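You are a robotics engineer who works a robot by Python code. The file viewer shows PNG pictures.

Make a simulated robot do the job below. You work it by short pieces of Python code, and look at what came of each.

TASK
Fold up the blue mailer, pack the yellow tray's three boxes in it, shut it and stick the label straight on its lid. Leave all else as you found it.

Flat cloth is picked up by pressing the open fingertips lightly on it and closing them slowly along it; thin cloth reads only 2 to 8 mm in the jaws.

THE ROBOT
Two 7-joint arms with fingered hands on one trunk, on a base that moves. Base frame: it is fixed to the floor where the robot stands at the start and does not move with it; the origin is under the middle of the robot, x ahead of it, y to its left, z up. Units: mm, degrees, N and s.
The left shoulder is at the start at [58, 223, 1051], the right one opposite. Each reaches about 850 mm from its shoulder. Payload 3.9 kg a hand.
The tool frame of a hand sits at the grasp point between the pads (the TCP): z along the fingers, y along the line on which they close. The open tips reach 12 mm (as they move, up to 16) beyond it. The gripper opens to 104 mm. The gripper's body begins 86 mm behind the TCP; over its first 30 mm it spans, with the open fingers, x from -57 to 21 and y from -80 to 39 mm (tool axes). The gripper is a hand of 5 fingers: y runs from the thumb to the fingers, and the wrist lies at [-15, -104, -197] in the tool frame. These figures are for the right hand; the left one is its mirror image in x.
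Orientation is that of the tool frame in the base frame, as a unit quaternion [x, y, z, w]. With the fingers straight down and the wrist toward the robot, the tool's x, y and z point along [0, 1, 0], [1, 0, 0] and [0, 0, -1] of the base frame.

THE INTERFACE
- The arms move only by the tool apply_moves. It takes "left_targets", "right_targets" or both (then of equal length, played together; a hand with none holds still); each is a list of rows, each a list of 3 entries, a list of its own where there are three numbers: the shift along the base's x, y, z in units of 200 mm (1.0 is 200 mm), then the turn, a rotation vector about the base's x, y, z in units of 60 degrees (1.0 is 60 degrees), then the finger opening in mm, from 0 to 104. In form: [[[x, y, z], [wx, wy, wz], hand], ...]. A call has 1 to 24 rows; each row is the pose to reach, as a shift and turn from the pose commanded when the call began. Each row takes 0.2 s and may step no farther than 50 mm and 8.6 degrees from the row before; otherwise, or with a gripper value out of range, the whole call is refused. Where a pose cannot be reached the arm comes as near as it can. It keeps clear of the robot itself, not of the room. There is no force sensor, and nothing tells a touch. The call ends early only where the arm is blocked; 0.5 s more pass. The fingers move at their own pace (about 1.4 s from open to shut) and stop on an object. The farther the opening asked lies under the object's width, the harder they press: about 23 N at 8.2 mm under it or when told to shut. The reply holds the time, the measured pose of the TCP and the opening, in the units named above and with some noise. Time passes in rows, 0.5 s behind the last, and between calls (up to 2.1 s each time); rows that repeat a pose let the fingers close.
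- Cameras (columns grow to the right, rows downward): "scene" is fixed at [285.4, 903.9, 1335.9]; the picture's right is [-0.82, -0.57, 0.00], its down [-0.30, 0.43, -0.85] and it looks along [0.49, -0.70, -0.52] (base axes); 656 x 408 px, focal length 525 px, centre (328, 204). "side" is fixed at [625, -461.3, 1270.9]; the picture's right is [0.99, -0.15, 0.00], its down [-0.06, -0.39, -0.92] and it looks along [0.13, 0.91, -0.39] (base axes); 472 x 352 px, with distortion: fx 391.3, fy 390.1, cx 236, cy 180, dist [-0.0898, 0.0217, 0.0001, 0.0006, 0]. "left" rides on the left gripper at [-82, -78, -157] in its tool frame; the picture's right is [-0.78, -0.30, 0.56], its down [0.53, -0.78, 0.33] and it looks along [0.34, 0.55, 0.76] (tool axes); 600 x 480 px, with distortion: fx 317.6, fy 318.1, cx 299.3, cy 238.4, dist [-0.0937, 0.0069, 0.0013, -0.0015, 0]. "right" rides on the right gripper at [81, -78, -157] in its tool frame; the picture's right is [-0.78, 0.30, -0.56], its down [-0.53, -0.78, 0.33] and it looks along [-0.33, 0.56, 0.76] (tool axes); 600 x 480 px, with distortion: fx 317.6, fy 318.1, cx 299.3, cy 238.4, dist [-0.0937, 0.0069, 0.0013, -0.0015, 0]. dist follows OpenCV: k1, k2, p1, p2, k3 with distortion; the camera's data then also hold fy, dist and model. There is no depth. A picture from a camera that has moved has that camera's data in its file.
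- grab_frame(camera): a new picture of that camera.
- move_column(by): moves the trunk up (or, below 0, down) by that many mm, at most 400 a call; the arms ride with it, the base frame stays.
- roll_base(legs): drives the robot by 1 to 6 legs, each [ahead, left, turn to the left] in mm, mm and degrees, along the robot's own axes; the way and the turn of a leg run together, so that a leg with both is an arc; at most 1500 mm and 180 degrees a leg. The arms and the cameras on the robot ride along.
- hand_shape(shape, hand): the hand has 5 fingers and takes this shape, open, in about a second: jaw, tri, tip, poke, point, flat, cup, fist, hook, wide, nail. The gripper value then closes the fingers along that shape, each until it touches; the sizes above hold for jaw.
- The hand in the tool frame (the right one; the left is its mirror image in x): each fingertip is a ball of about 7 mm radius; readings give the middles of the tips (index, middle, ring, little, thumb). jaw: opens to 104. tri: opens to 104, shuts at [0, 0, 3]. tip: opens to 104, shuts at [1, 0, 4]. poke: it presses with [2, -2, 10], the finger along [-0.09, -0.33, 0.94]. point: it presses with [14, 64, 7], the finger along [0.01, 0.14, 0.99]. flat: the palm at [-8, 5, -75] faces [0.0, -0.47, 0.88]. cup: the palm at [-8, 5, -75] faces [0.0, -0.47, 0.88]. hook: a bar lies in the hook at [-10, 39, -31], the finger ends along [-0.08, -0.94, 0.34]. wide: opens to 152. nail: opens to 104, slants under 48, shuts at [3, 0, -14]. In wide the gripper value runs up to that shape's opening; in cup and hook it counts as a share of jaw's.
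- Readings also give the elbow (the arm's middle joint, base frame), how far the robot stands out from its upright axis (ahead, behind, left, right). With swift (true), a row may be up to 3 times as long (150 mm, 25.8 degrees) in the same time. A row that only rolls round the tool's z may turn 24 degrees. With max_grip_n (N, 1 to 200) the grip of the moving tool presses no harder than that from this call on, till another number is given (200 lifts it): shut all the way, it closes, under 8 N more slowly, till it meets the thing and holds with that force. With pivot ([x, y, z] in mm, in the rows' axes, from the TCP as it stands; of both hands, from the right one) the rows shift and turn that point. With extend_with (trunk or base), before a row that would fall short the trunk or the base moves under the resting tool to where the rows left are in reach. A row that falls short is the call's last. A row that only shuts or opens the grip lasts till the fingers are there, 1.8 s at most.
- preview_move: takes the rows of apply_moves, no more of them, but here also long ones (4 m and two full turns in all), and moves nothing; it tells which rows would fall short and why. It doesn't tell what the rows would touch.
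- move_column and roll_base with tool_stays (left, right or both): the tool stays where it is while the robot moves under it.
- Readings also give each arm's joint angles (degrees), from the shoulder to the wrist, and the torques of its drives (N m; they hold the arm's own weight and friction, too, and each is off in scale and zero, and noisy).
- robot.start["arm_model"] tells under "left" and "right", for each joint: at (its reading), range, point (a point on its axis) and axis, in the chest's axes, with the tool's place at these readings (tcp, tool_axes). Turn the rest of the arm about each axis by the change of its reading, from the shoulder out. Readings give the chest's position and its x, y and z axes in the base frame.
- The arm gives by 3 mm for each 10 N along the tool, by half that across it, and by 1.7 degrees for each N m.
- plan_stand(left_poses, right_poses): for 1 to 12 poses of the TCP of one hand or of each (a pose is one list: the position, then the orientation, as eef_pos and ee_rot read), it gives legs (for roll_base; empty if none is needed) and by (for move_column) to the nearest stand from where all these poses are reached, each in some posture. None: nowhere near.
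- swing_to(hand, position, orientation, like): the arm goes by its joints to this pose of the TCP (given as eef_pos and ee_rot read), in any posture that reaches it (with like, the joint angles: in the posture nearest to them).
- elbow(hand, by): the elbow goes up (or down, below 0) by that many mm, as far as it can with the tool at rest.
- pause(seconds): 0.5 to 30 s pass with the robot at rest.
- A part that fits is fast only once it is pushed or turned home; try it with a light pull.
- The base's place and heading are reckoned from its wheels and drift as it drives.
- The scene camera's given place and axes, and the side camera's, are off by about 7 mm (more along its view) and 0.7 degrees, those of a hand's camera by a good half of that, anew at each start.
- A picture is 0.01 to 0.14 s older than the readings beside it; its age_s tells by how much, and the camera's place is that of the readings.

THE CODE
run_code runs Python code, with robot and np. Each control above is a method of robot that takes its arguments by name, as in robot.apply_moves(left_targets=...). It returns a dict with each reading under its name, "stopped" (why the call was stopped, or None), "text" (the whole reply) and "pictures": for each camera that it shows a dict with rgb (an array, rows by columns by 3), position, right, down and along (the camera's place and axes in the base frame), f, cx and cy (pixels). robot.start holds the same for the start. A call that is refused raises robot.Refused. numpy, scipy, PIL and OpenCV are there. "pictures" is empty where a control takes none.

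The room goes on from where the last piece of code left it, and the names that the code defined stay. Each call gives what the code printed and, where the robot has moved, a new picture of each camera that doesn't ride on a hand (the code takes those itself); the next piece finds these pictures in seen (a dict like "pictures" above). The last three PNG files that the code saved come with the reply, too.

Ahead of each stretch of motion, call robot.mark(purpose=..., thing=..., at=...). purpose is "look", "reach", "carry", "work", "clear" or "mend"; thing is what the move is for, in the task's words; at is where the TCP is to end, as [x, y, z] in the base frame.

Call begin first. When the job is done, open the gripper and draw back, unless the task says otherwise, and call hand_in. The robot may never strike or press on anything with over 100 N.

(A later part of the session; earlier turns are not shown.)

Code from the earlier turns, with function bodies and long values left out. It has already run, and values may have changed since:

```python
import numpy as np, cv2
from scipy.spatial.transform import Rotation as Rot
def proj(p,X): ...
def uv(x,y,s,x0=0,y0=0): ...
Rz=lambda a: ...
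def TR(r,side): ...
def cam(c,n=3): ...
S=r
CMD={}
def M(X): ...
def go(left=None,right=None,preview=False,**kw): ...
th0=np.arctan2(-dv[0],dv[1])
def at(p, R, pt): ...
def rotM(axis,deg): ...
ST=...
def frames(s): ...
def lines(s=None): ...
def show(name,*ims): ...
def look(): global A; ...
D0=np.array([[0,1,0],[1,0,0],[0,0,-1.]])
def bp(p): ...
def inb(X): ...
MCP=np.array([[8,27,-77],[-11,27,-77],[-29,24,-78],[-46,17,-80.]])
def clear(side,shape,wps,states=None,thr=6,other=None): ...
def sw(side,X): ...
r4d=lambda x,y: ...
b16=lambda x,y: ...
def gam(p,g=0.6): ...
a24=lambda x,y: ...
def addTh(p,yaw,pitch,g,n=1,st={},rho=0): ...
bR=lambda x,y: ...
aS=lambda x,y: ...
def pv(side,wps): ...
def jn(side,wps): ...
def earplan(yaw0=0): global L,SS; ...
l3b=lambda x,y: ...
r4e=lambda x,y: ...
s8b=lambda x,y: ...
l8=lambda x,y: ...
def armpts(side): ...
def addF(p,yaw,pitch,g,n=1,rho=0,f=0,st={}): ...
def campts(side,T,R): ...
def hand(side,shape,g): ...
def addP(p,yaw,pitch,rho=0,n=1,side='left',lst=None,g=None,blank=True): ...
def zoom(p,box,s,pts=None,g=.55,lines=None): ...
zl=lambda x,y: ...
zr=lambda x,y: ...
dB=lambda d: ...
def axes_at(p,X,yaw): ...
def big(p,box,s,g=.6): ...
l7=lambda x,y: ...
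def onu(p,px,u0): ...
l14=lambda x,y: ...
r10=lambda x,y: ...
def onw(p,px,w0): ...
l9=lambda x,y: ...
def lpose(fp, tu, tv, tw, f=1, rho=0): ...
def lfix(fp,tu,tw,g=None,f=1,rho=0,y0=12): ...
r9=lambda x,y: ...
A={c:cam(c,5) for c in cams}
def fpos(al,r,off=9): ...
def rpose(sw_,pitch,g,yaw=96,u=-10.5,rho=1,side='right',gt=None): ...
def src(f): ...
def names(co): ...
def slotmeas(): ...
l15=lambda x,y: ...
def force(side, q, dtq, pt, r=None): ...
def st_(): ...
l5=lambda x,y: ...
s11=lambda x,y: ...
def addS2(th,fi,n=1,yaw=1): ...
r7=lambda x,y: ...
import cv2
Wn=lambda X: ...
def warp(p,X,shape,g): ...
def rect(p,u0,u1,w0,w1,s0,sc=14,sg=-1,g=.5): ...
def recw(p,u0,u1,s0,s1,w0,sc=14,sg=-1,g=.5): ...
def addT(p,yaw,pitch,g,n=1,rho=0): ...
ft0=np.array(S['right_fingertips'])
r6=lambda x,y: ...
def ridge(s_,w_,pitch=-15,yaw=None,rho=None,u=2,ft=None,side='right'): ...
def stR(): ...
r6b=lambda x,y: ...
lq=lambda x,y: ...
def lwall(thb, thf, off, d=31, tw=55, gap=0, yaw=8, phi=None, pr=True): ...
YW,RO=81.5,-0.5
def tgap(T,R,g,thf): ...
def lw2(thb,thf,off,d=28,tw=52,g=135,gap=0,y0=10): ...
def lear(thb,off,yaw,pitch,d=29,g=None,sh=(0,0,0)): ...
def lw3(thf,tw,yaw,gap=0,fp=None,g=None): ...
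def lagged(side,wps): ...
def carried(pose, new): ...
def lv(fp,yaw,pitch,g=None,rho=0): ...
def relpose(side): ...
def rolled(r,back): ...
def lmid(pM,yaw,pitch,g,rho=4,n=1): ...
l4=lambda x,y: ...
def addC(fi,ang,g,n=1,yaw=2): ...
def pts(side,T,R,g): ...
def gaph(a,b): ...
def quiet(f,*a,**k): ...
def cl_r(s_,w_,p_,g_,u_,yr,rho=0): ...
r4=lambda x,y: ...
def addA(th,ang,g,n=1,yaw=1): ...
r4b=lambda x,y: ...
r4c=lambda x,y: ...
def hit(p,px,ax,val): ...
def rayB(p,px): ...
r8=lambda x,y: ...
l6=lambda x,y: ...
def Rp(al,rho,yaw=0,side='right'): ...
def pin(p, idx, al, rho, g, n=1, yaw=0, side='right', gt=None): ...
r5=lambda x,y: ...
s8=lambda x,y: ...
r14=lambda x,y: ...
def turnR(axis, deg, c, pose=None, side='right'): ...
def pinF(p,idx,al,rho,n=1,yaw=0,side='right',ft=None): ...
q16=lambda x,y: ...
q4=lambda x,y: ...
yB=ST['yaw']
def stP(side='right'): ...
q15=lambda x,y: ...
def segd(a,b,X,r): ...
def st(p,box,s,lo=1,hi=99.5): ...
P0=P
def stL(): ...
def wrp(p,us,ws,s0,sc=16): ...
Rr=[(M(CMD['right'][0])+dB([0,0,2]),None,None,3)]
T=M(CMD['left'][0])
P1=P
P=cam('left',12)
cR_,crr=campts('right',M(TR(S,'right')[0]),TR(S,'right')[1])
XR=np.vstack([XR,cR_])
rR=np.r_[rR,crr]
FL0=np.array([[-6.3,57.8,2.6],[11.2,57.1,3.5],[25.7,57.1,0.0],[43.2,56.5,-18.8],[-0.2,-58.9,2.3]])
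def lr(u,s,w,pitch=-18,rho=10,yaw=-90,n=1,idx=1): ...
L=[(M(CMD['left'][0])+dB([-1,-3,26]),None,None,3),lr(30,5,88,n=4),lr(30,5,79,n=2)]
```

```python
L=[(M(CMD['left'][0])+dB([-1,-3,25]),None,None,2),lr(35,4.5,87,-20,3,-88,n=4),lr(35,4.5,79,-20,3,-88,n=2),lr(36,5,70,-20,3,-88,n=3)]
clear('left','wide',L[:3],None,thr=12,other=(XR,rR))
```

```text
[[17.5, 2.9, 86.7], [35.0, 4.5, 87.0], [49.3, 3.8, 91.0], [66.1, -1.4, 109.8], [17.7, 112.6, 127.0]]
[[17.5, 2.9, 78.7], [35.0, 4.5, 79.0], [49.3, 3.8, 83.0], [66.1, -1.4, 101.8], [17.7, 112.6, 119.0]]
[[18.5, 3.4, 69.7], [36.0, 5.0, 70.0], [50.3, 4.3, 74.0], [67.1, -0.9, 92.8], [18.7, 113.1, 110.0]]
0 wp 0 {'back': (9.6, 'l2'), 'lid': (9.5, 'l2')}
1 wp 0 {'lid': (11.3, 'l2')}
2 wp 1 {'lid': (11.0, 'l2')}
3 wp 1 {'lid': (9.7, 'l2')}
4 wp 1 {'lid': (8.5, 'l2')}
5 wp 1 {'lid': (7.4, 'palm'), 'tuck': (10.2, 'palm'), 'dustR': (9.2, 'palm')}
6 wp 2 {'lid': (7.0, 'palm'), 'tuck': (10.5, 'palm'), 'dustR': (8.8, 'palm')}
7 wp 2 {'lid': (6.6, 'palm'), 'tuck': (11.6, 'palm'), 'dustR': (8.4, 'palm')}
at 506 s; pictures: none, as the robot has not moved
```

```python
L=[(M(CMD['left'][0])+dB([-1,-3,25]),None,None,2),lr(33,4.5,87,-20,3,-92,n=4),lr(33,4.5,79,-20,3,-92,n=2),lr(34,5,70,-20,3,-92,n=3)]
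go(left=L); look(); stP(); stL()
P1=P; P=cam('left',12)
show('a.png',np.vstack([wrp(P1,(5,70),(-14,16),6),wrp(P,(5,70),(-14,16),6)]),big(A['right'],(335,215,395,275),15,g=.35))
```

```text
[[15.5, 4.1, 86.7], [33.0, 4.5, 87.0], [47.3, 2.8, 91.0], [63.6, -3.7, 109.8], [23.3, 113.4, 127.3]]
[[15.5, 4.1, 78.7], [33.0, 4.5, 79.0], [47.3, 2.8, 83.0], [63.6, -3.7, 101.8], [23.3, 113.4, 119.3]]
[[16.5, 4.6, 69.7], [34.0, 5.0, 70.0], [48.3, 3.3, 74.0], [64.6, -3.2, 92.8], [24.3, 113.9, 110.3]]
left tcp [ 97.81 -50.43  98.81] err [-1.58 -2.09  7.51] 1.3deg g 97.0 q [ 91.  -8. -96.  30. 109. -75. -65.] tq [13.28, -0.79, 1.44, -0.08, -0.36, 0.52, -0.22]
   tips [[83.6, -99.2, 76.8], [101.2, -102.5, 78.1], [114.5, -108.3, 81.7], [129.8, -116.6, 100.6], [106.7, 5.4, 115.6]]
right tcp [  43.95 -100.43   30.61] err [0.07 0.39 1.59] 0.2deg g 15.1 q [ 43.  43. -55. 104.  56. -37. -46.] tq [10.84, 4.24, 4.59, 5.44, 0.22, 0.54, 0.22]
   tips [[42.9, -86.4, 25.9], [55.6, -88.6, 37.2], [66.8, -90.7, 48.3], [70.4, -92.9, 67.7], [46.7, -107.3, 30.3]]
  >> left joints allow a turn about the tool's z of: [0.0, -140.0]
[[-26.9, 11.9, 26.9], [-14.0, 11.7, 38.2], [-2.7, 11.2, 49.3], [1.2, 9.5, 68.7], [-20.1, -8.2, 31.3]] [[6.2, 12.9, 3.8], [-10.9, 13.9, 2.9], [-26.7, 14.7, 1.1], [-41.7, 15.9, -11.8], [-3.1, -6.5, 1.6]]
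F (array([ 3. , -0.3,  2.2]), array([-0.5, -0. ,  0.2,  0.4, -0.4,  0.1, -0.1]))
L [[15.3, 5.2, 77.8], [33.1, 4.5, 79.1], [47.1, 0.7, 82.7], [63.5, -5.3, 101.6], [22.9, 112.0, 116.6]] [[-6.5, 54.8, 4.3], [11.4, 54.8, 3.9], [25.7, 57.1, 0.0], [43.2, 56.5, -18.8], [-0.2, -58.9, 2.3]]
FL (array([-1.2,  0.2, 15.9]), array([ 0.5, -0.9, -1.7, -1.2,  0.4, -0.1, -0. ]))
at 509 s; pictures: scene, side, b.png, a.png
```

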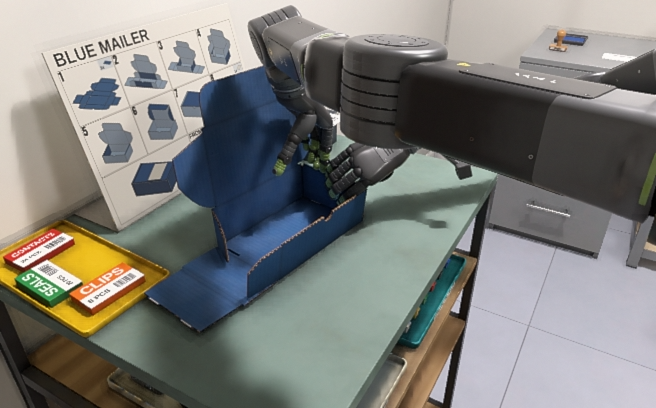

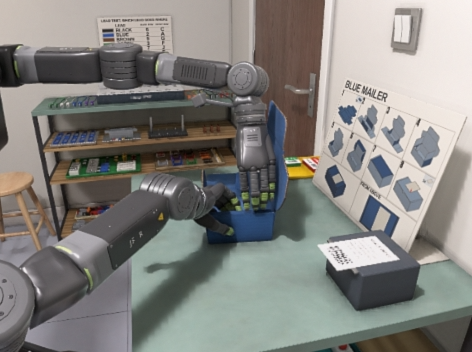

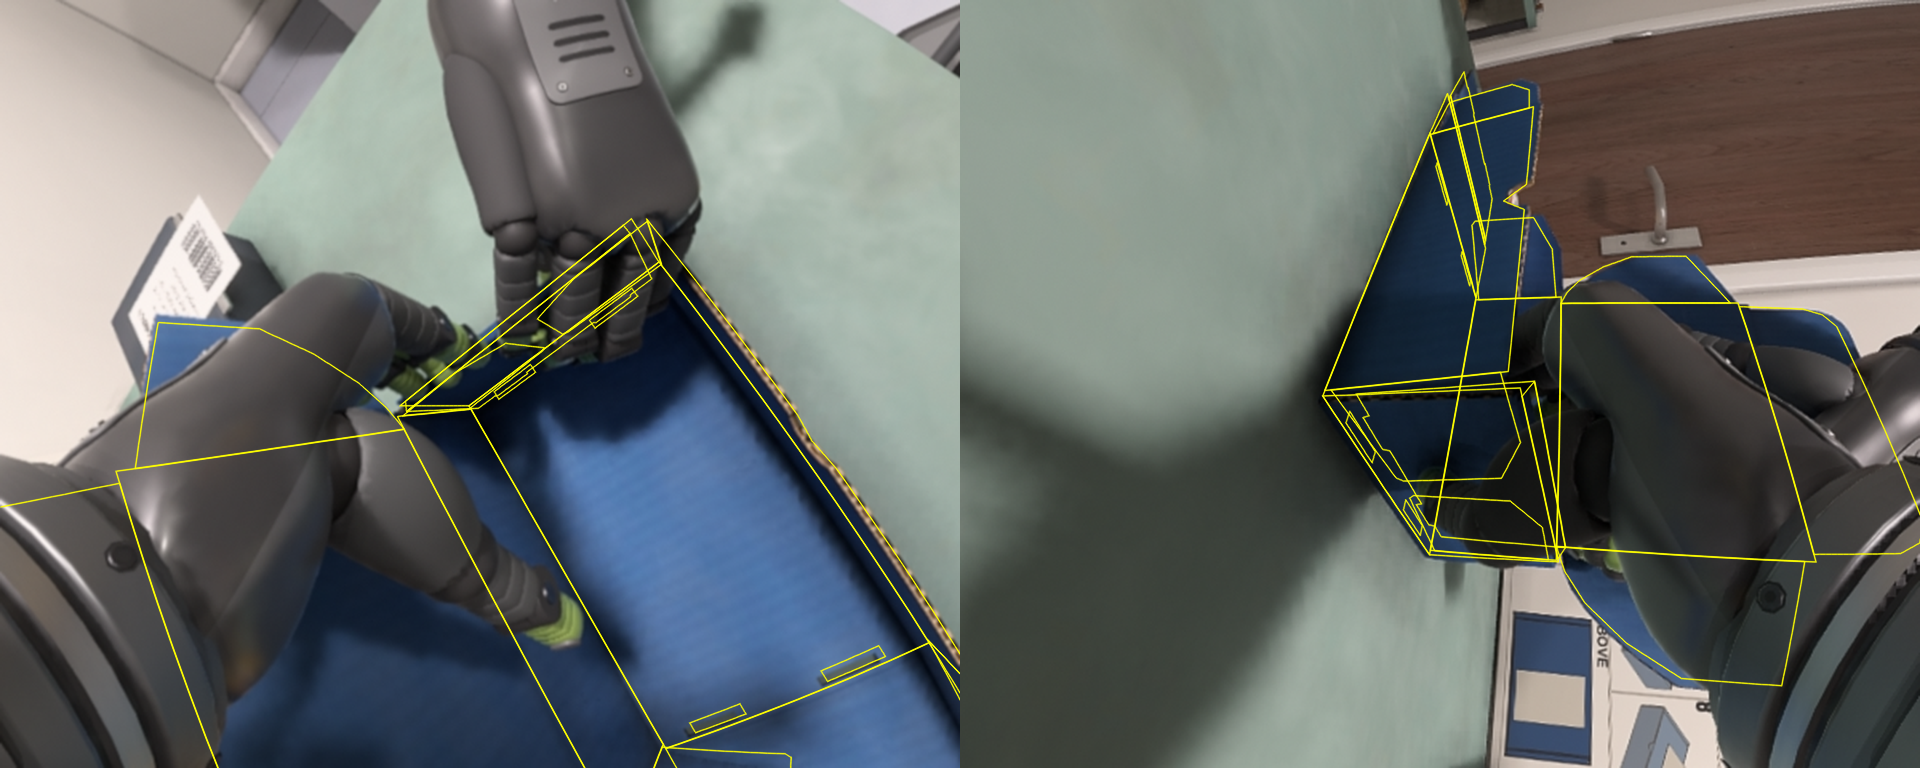

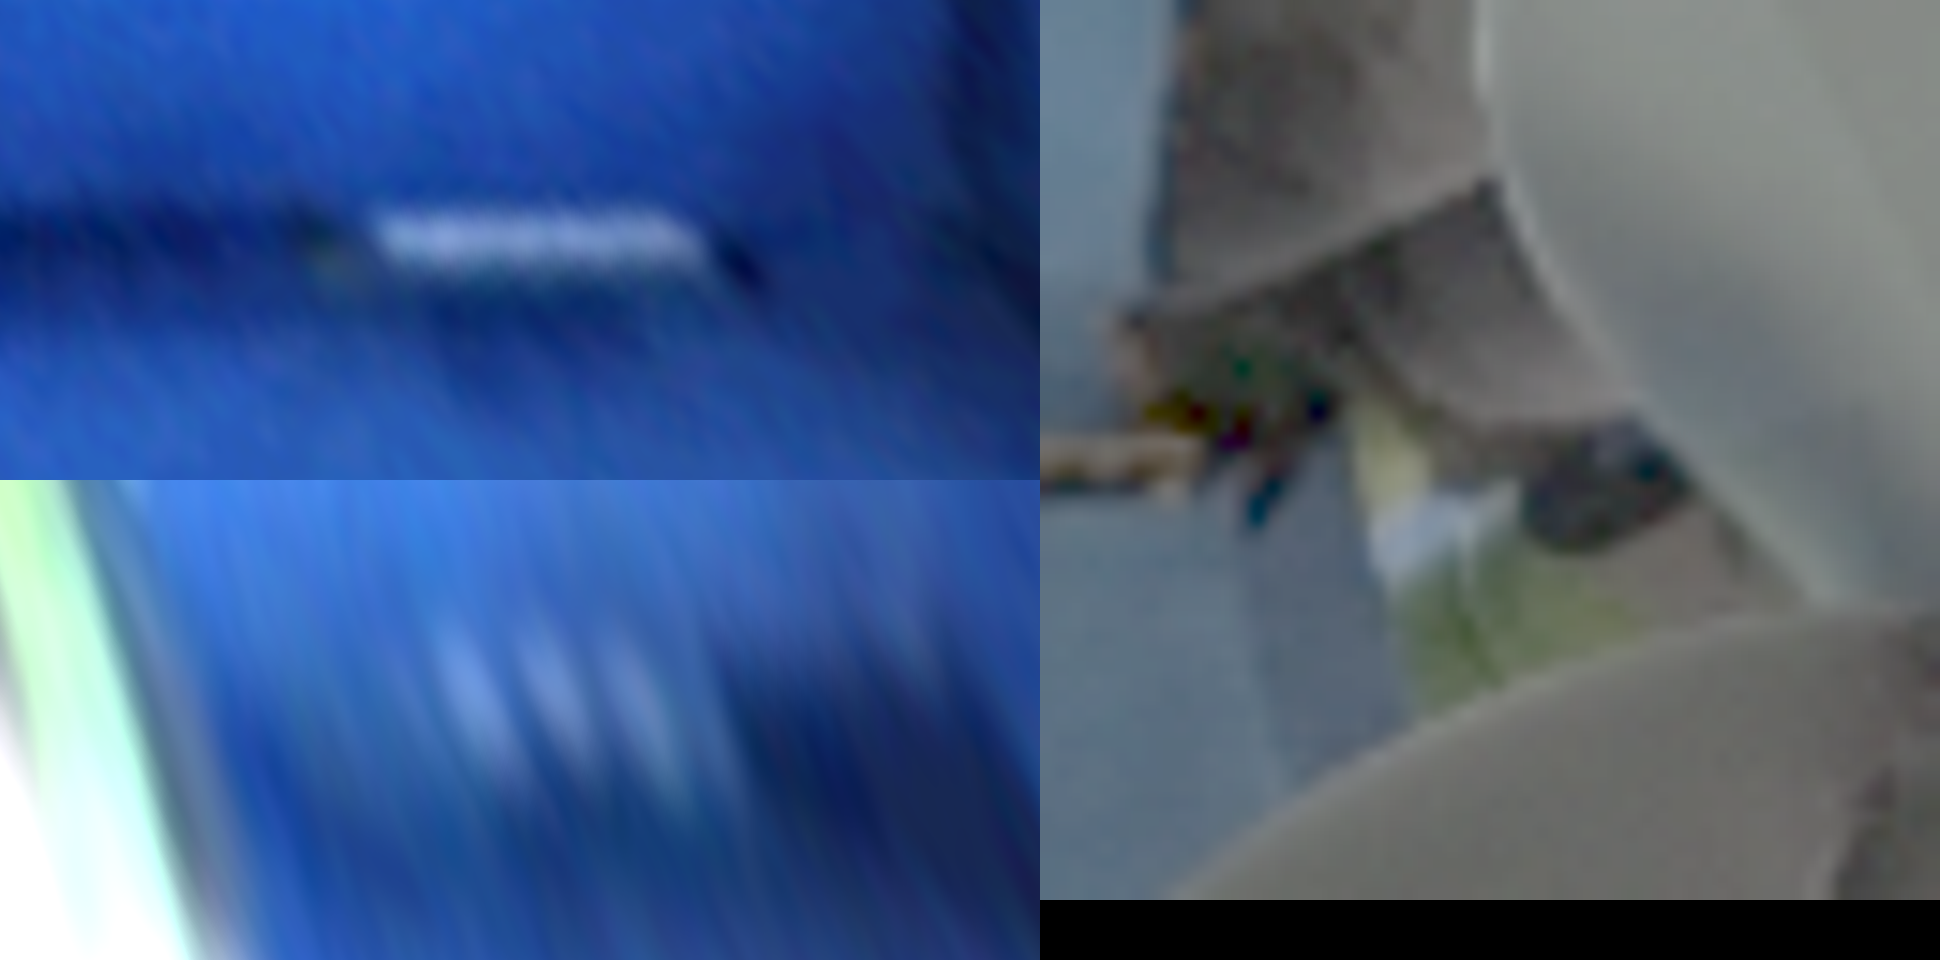

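```python
L=[lr(36,8.5,56,-20,3,-92,n=5),(None,None,None,1)]
go(left=L); look(); stP(); stL()
P1=P; P=cam('left',12)
show('a.png',st(P,(285,205,355,265),14),big(A['right'],(335,215,395,275),15,g=.35))
show('b.png',st(P,(410,385,580,480),11))
```

```text
[[18.5, 8.1, 55.7], [36.0, 8.5, 56.0], [50.3, 6.8, 60.0], [66.6, 0.3, 78.8], [26.3, 117.4, 96.3]]
left tcp [ 99.03 -49.03  95.11] err [-2.84 -3.86 17.81] 3.6deg g 102.3 q [ 90.  -8. -94.  28. 110. -75. -68.] tq [2.72, -2.03, -3.48, 0.42, -2.05, 1.01, -0.36]
   tips [[84.9, -103.0, 75.4], [101.2, -103.5, 75.6], [115.3, -107.6, 80.2], [130.8, -115.3, 99.2], [108.3, 7.3, 109.6]]
right tcp [  42.07 -102.47   31.21] err [-1.81 -1.66  2.19] 0.4deg g 14.4 q [ 43.  43. -55. 104.  57. -36. -46.] tq [10.64, 1.78, 3.33, 7.23, 0.89, 0.86, 0.18]
   tips [[41.0, -88.5, 26.5], [53.8, -90.7, 37.8], [64.6, -93.2, 49.3], [68.5, -96.3, 68.8], [44.4, -110.2, 31.6]]
  >> left joints allow a turn about the tool's z of: [0.0, -140.0]
[[-28.4, 9.6, 27.5], [-15.5, 9.3, 38.8], [-4.5, 8.4, 50.3], [-0.2, 5.8, 69.8], [-22.0, -11.4, 32.6]] [[6.2, 12.9, 3.8], [-10.9, 13.9, 2.9], [-26.7, 14.4, 0.5], [-42.1, 14.8, -12.4], [-3.4, -7.3, 0.7]]
F (array([ 4.6, -4.5,  2. ]), array([-0.3,  0.1, -0.1,  0.4, -0.4,  0.1, -0.2]))
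L [[17.1, 1.6, 76.4], [33.3, 3.5, 76.6], [47.8, 1.5, 81.2], [64.3, -3.8, 100.2], [24.2, 114.2, 110.6]] [[-5.2, 58.9, 2.9], [10.9, 56.7, 4.1], [25.7, 57.1, 0.0], [43.2, 56.5, -18.8], [-0.2, -58.9, 2.3]]
FL (array([-4.5,  4.4, 37. ]), array([ 0.9, -1.1, -2.6, -0.9,  0.3, -0. , -0.1]))
at 511 s; pictures: scene, side, a.png, b.png
```

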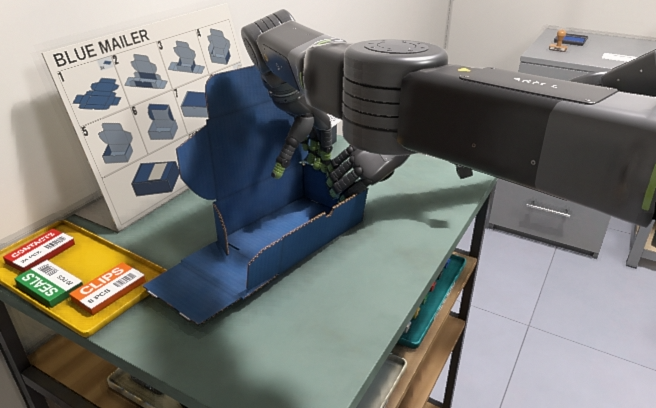

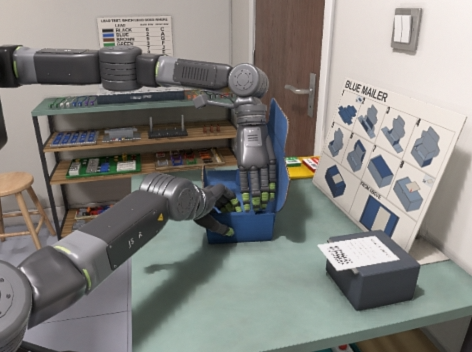

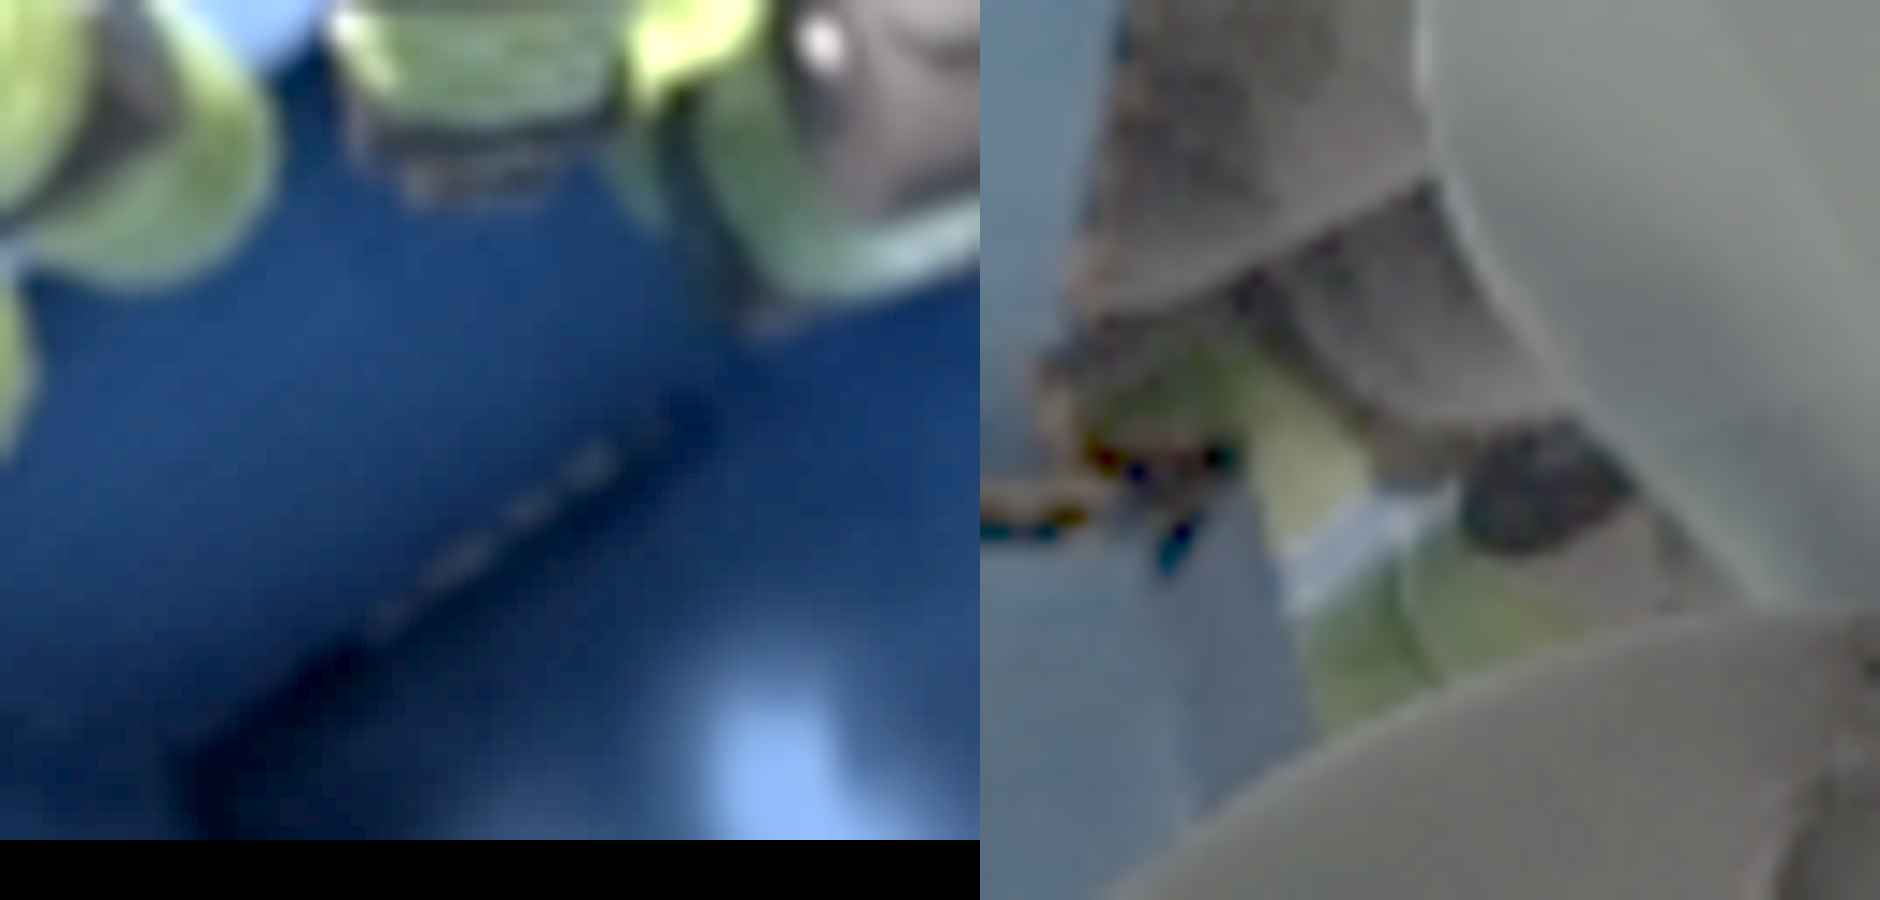

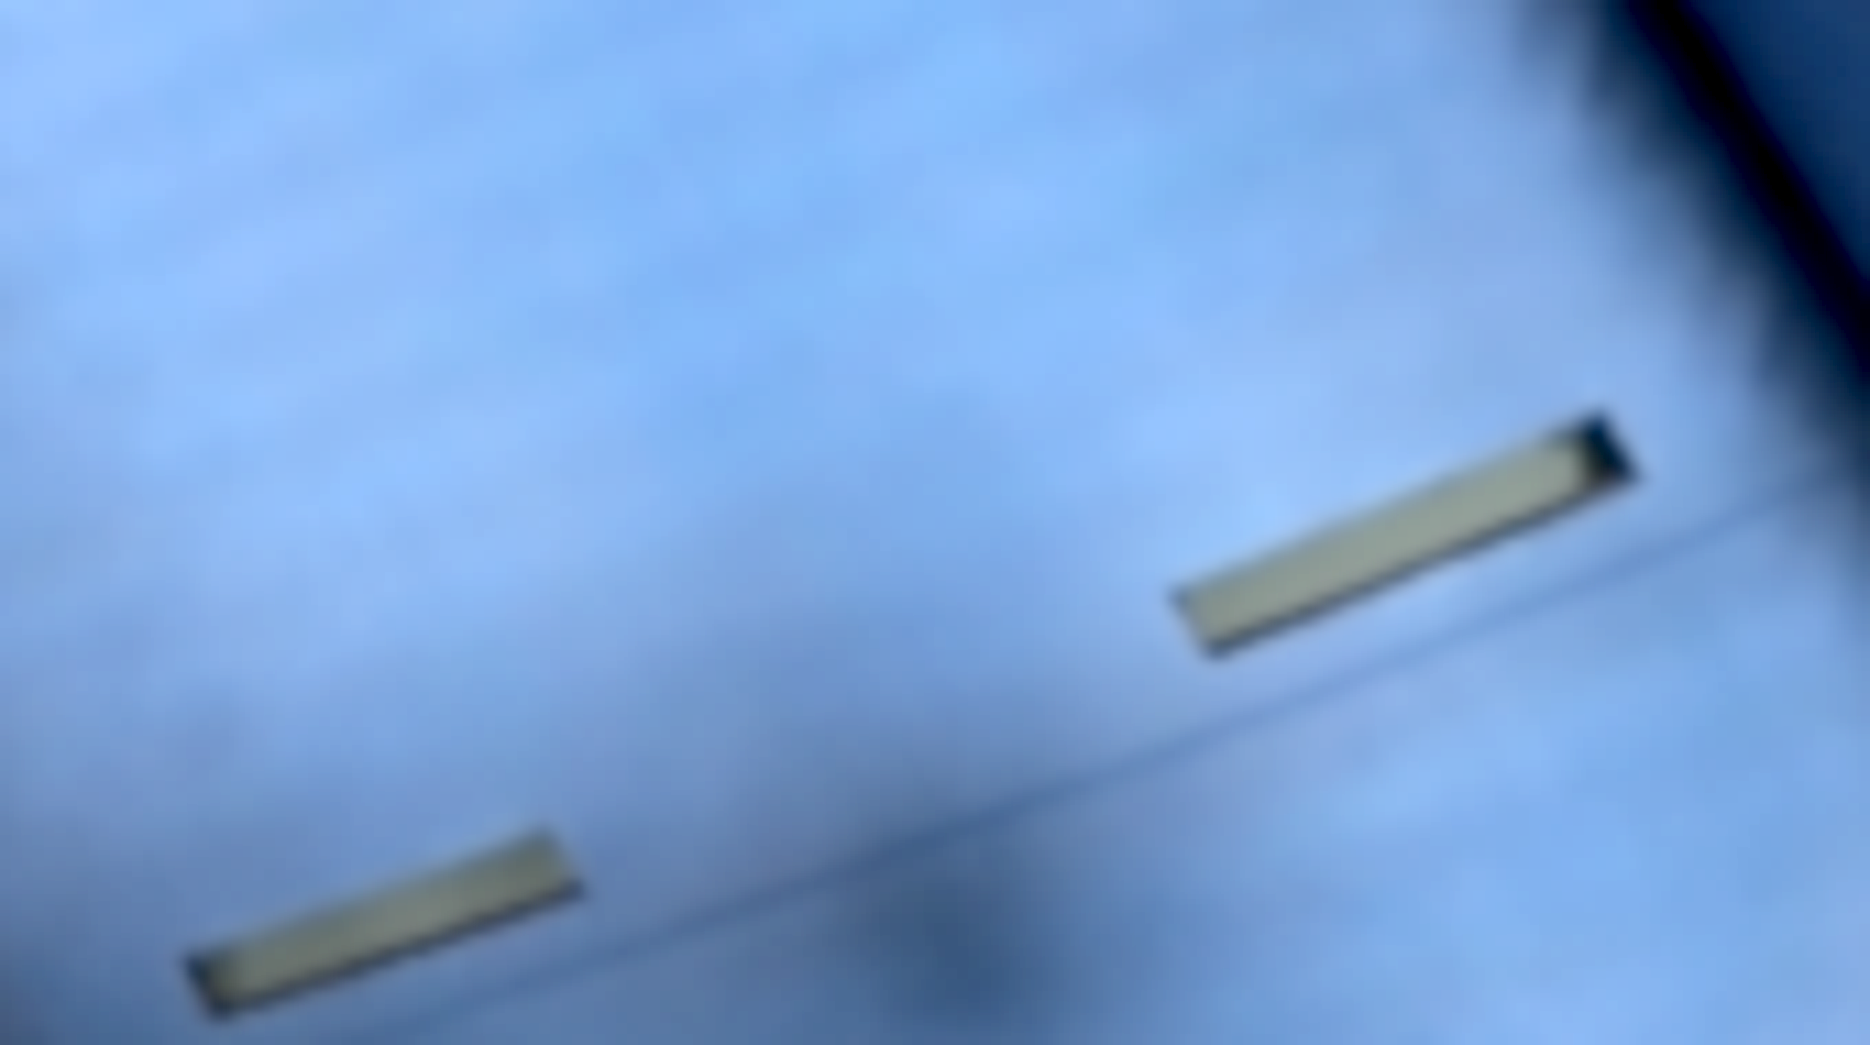

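```python
q11=lambda x,y:np.array(uv(x,y,11,410,385))
ST0=dict(ST); ST.update(roll=4.3,w=8.2,v=ST['v']-0.5)
pts_={'s1a':(1172,595),'s1b':(1210,662),'s1c':(1642,478),'s1d':(1600,408),'s2a':(183,960),'s2b':(218,1023),'s2c':(585,893),'s2d':(545,825),'c1':(400,1025),'c2':(900,840),'c3':(1300,692),'c4':(1750,520)}
H_={k:hit(P,q11(*p),2,0) for k,p in pts_.items()}
cr=np.array([H_[k][:2] for k in('c1','c2','c3','c4')]); m=cr.mean(0); d=np.linalg.svd(cr-m)[2][0]; d*=np.sign(d[0]); n=np.array([d[1],-d[0]])
for k,x in H_.items(): print(k,x.round(1),round((x[:2]-m)@n,2))
print(inb(M(P['position'])))
ST.update(ST0)
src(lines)
```

```text
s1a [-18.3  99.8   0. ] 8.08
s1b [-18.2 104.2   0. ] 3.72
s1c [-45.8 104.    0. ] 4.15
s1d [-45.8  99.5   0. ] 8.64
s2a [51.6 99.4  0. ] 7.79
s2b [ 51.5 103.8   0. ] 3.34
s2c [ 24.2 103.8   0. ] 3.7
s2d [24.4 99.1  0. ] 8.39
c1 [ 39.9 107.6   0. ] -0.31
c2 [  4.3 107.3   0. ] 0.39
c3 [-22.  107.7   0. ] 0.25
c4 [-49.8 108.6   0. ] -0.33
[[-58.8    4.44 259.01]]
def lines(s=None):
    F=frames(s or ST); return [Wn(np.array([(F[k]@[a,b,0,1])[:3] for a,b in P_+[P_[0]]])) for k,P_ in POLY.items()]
at 511 s; pictures: none, as the robot has not moved
```

```python
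L=[lr(33,5,76.5,-20,3,-92,n=4),(None,None,None,3)]
Rr=[(M(CMD['right'][0])+dB([0,0,1]),None,None,3)]
go(left=L,right=Rr,max_grip_n=3); look(); stP(); stL()
P1=P; P=cam('left',16)
show('a.png',st(P,(285,205,355,265),14),big(A['right'],(335,215,395,275),15,g=.35))
```

```text
[[15.5, 4.6, 76.2], [33.0, 5.0, 76.5], [47.3, 3.3, 80.5], [63.6, -3.2, 99.3], [23.3, 113.9, 116.8]]
left tcp [ 97.47 -47.29 100.61] err [-0.92  0.9   2.81] 0.6deg g 98.0 q [ 91.  -9. -95.  30. 108. -76. -64.] tq [18.69, -1.55, 2.86, 0.23, 0.32, 0.43, -0.13]
   tips [[84.3, -96.2, 77.8], [99.3, -103.6, 77.1], [114.3, -104.9, 82.7], [129.7, -113.4, 101.5], [106.2, 8.3, 118.2]]
right tcp [  43.37 -100.18   30.71] err [-0.51  0.64  0.69] 0.3deg g 12.5 q [ 43.  43. -55. 104.  56. -37. -45.] tq [11.02, 4.9, 5.28, 4.03, 0.17, 0.68, 0.18]
   tips [[42.3, -86.2, 26.0], [55.9, -88.1, 36.6], [65.8, -90.8, 48.8], [69.7, -93.9, 68.3], [45.0, -110.6, 29.0]]
  >> left joints allow a turn about the tool's z of: [0.0, -140.0]
  >> right joints allow a turn about the tool's z of: [80.0, -230.0]
[[-27.5, 12.1, 27.0], [-13.8, 12.1, 37.6], [-3.6, 10.9, 49.8], [0.7, 8.4, 69.3], [-21.3, -11.7, 30.0]] [[6.2, 12.9, 3.8], [-11.1, 14.1, 3.9], [-26.7, 14.4, 0.5], [-42.1, 14.8, -12.4], [-2.1, -10.3, 1.8]]
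F (array([-0. ,  0.1,  3.3]), array([-0.7,  0. ,  0.4,  0.2, -0.1,  0.2, -0.1]))
L [[15.5, 8.3, 78.8], [31.4, 3.1, 78.1], [46.4, 4.0, 83.7], [62.9, -2.2, 102.5], [22.0, 114.8, 119.2]] [[-5.6, 55.1, 4.3], [10.4, 60.0, 4.1], [25.7, 57.1, 0.0], [43.2, 56.5, -18.8], [-0.2, -58.9, 2.3]]
FL (array([ 0.5, -0.5,  6.1]), array([ 0.9, -1.4, -2.5, -1. ,  0.2, -0.1,  0. ]))
at 512 s; pictures: scene, side, b.png, a.png
```

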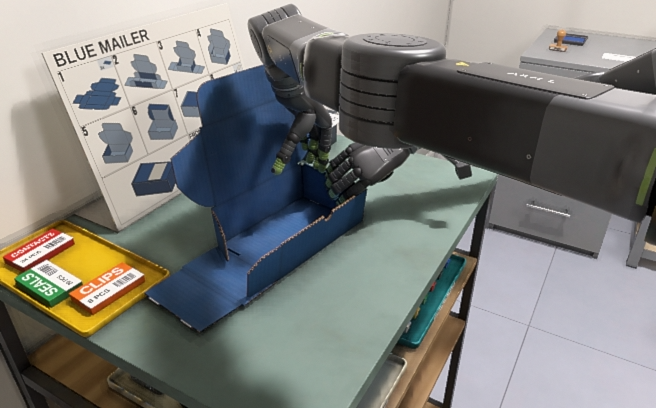

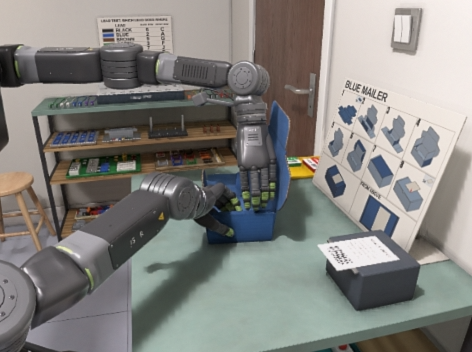

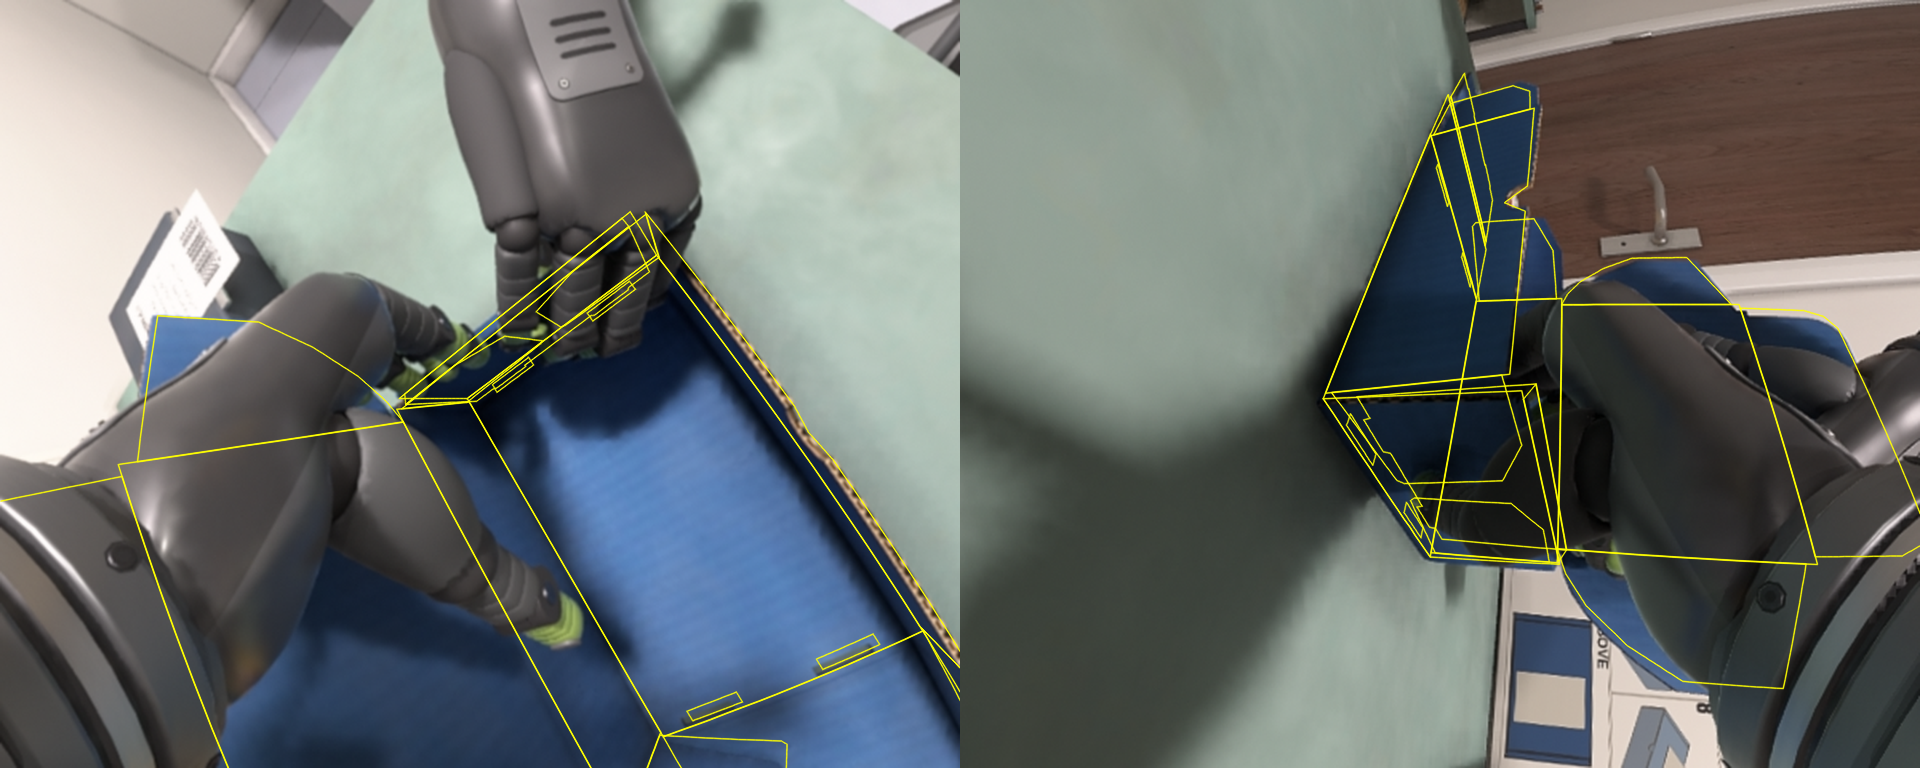

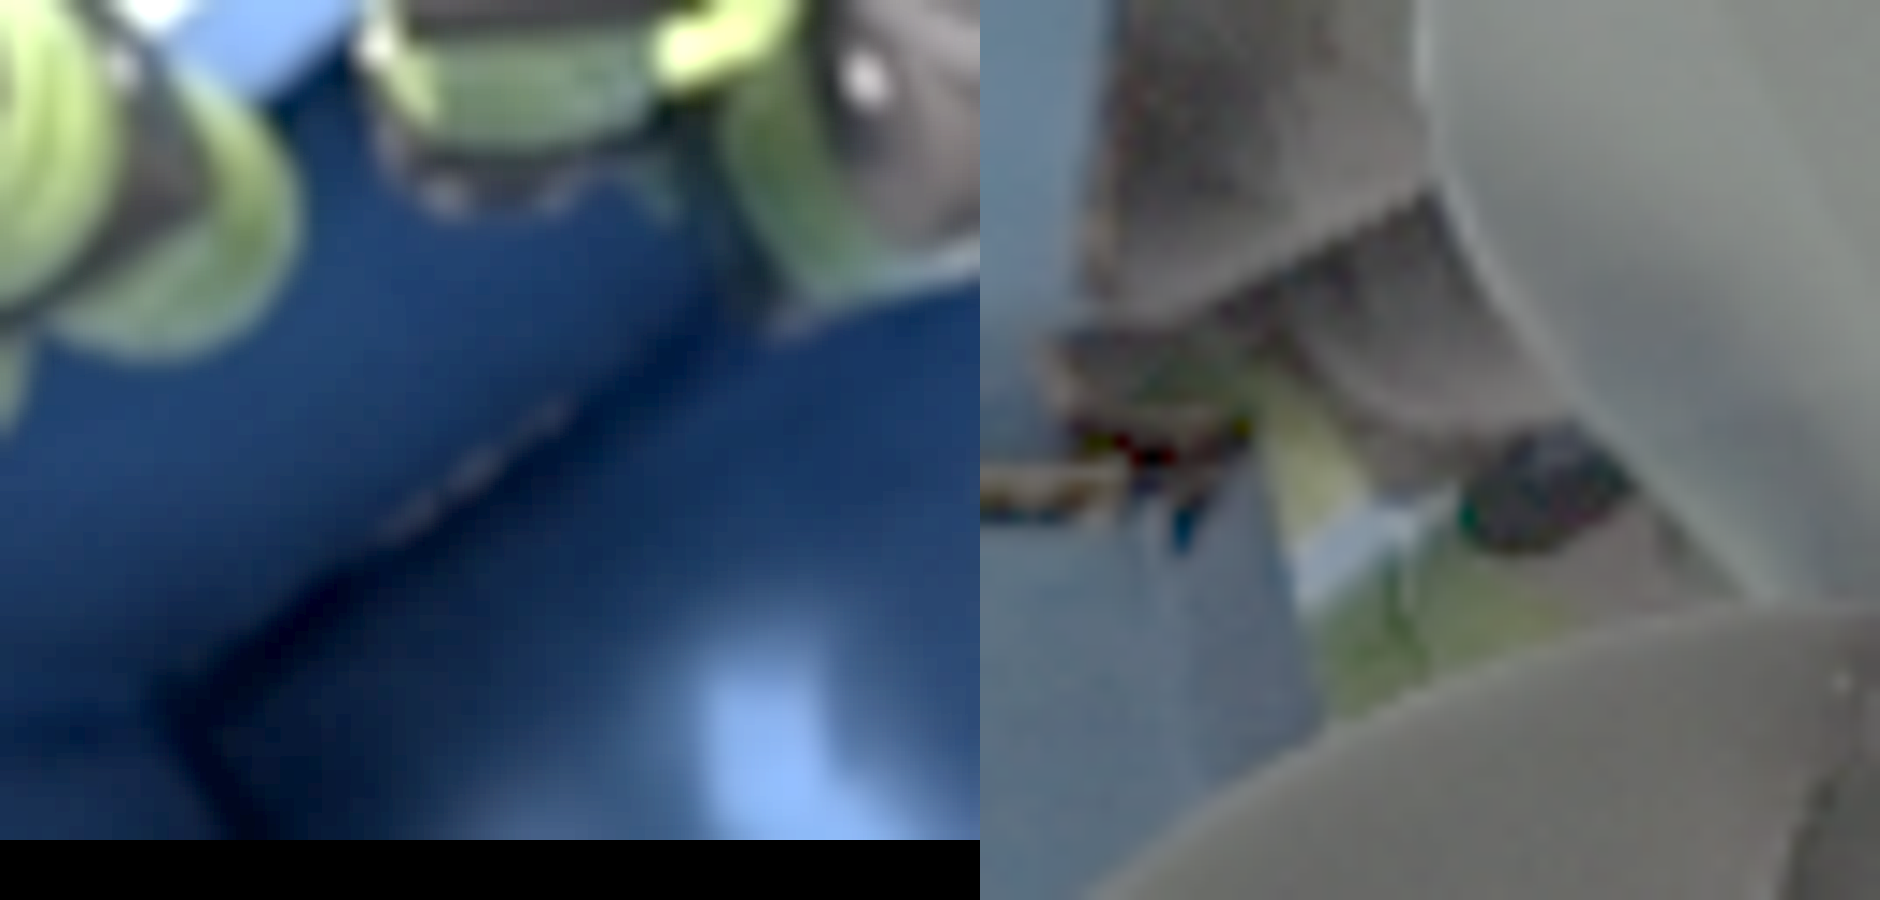

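```python
def prof(p,u0,u1,ss=np.arange(-4,16.1,1.),sg=-1):
    uu,s2=np.meshgrid(np.arange(u0,u1,.25),ss); X=np.c_[uu.ravel(),sg*(107-s2.ravel()),np.zeros(uu.size)]
    B=frames(ST)['base']; px=proj(p,Wn(X@B[:3,:3].T+B[:3,3])).reshape(*uu.shape,2).astype(np.float32)
    return cv2.remap(p['rgb'].astype(np.float32),px[...,0],px[...,1],cv2.INTER_CUBIC).mean(1)
def flo(p,sc=16,k=40,us=(5,70),ss=(-8,18),sg=-1):
    uu,s2=np.meshgrid(np.arange(*us,1/sc),np.arange(*ss,1/sc)); X=np.c_[uu.ravel(),sg*(107-s2.ravel()),np.zeros(uu.size)]
    B=frames(ST)['base']; px=proj(p,Wn(X@B[:3,:3].T+B[:3,3])).reshape(*uu.shape,2).astype(np.float32)
    a=cv2.remap(p['rgb'].astype(np.float32),px[...,0],px[...,1],cv2.INTER_CUBIC); a=a/np.median(a[...,2])*.6
    y=a@[.3,.59,.11]; return np.hstack([(np.clip(a,0,1)**.8*255).astype(np.uint8),np.repeat((np.clip(y*2.2,0,1)*255).astype(np.uint8)[...,None],3,2)])
show('a.png',np.vstack([flo(p,14) for p in (P0,P1,P)]))
for p in (P0,P1,P):
    a=prof(p,31,43); print('R',a[:,0].round(1).tolist()); print('G',a[:,1].round(1).tolist()); print('B',a[:,2].round(1).tolist()); print()
```

```text
R [4.0, 4.199999809265137, 4.0, 3.700000047683716, 3.0999999046325684, 2.9000000953674316, 3.200000047683716, 5.0, 10.199999809265137, 13.0, 7.699999809265137, 3.0, 1.7999999523162842, 2.0999999046325684, 3.0, 4.0, 4.099999904632568, 4.099999904632568, 4.400000095367432, 4.300000190734863, 4.099999904632568]
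G [12.899999618530273, 12.5, 12.0, 11.100000381469727, 10.399999618530273, 9.699999809265137, 9.5, 11.0, 15.699999809265137, 18.200000762939453, 12.800000190734863, 7.900000095367432, 6.199999809265137, 6.599999904632568, 7.800000190734863, 9.100000381469727, 9.899999618530273, 10.399999618530273, 10.899999618530273, 11.0, 10.899999618530273]
B [30.600000381469727, 29.899999618530273, 28.799999237060547, 27.5, 26.299999237060547, 25.0, 23.899999618530273, 24.399999618530273, 27.200000762939453, 27.700000762939453, 21.100000381469727, 15.800000190734863, 14.899999618530273, 16.399999618530273, 18.799999237060547, 21.100000381469727, 22.600000381469727, 23.799999237060547, 24.700000762939453, 24.899999618530273, 25.100000381469727]

R [8.100000381469727, 8.0, 7.900000095367432, 7.300000190734863, 6.800000190734863, 6.400000095367432, 6.0, 5.5, 6.0, 9.0, 9.899999618530273, 5.5, 2.299999952316284, 2.5, 3.700000047683716, 4.400000095367432, 5.300000190734863, 5.5, 5.400000095367432, 5.599999904632568, 5.699999809265137]
G [20.0, 19.299999237060547, 18.799999237060547, 17.700000762939453, 16.799999237060547, 16.0, 14.800000190734863, 13.5, 13.199999809265137, 15.399999618530273, 15.899999618530273, 11.100000381469727, 7.099999904632568, 7.099999904632568, 8.699999809265137, 10.199999809265137, 11.699999809265137, 12.300000190734863, 12.699999809265137, 13.0, 13.5]
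B [40.099998474121094, 38.900001525878906, 37.900001525878906, 36.29999923706055, 34.900001525878906, 33.29999923706055, 31.5, 29.200000762939453, 27.5, 27.700000762939453, 26.399999618530273, 20.299999237060547, 16.200000762939453, 17.100000381469727, 19.399999618530273, 21.899999618530273, 23.899999618530273, 25.299999237060547, 26.299999237060547, 26.700000762939453, 27.5]

R [10.800000190734863, 10.300000190734863, 10.300000190734863, 10.100000381469727, 9.399999618530273, 9.199999809265137, 9.0, 8.199999809265137, 7.699999809265137, 7.0, 7.300000190734863, 11.100000381469727, 11.5, 5.199999809265137, 2.4000000953674316, 3.5, 4.0, 5.099999904632568, 5.800000190734863, 6.099999904632568, 6.0]
G [23.799999237060547, 23.100000381469727, 22.299999237060547, 21.899999618530273, 21.200000762939453, 20.399999618530273, 19.799999237060547, 18.799999237060547, 17.600000381469727, 16.100000381469727, 15.5, 18.0, 16.899999618530273, 9.399999618530273, 6.5, 7.900000095367432, 9.5, 11.300000190734863, 12.600000381469727, 13.600000381469727, 14.0]
B [46.20000076293945, 44.900001525878906, 43.900001525878906, 43.0, 41.599998474121094, 40.5, 39.400001525878906, 37.400001525878906, 35.29999923706055, 33.0, 31.0, 31.5, 28.299999237060547, 19.899999618530273, 16.700000762939453, 18.799999237060547, 21.200000762939453, 24.100000381469727, 26.399999618530273, 28.100000381469727, 29.0]
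at 512 s; pictures: a.png
```

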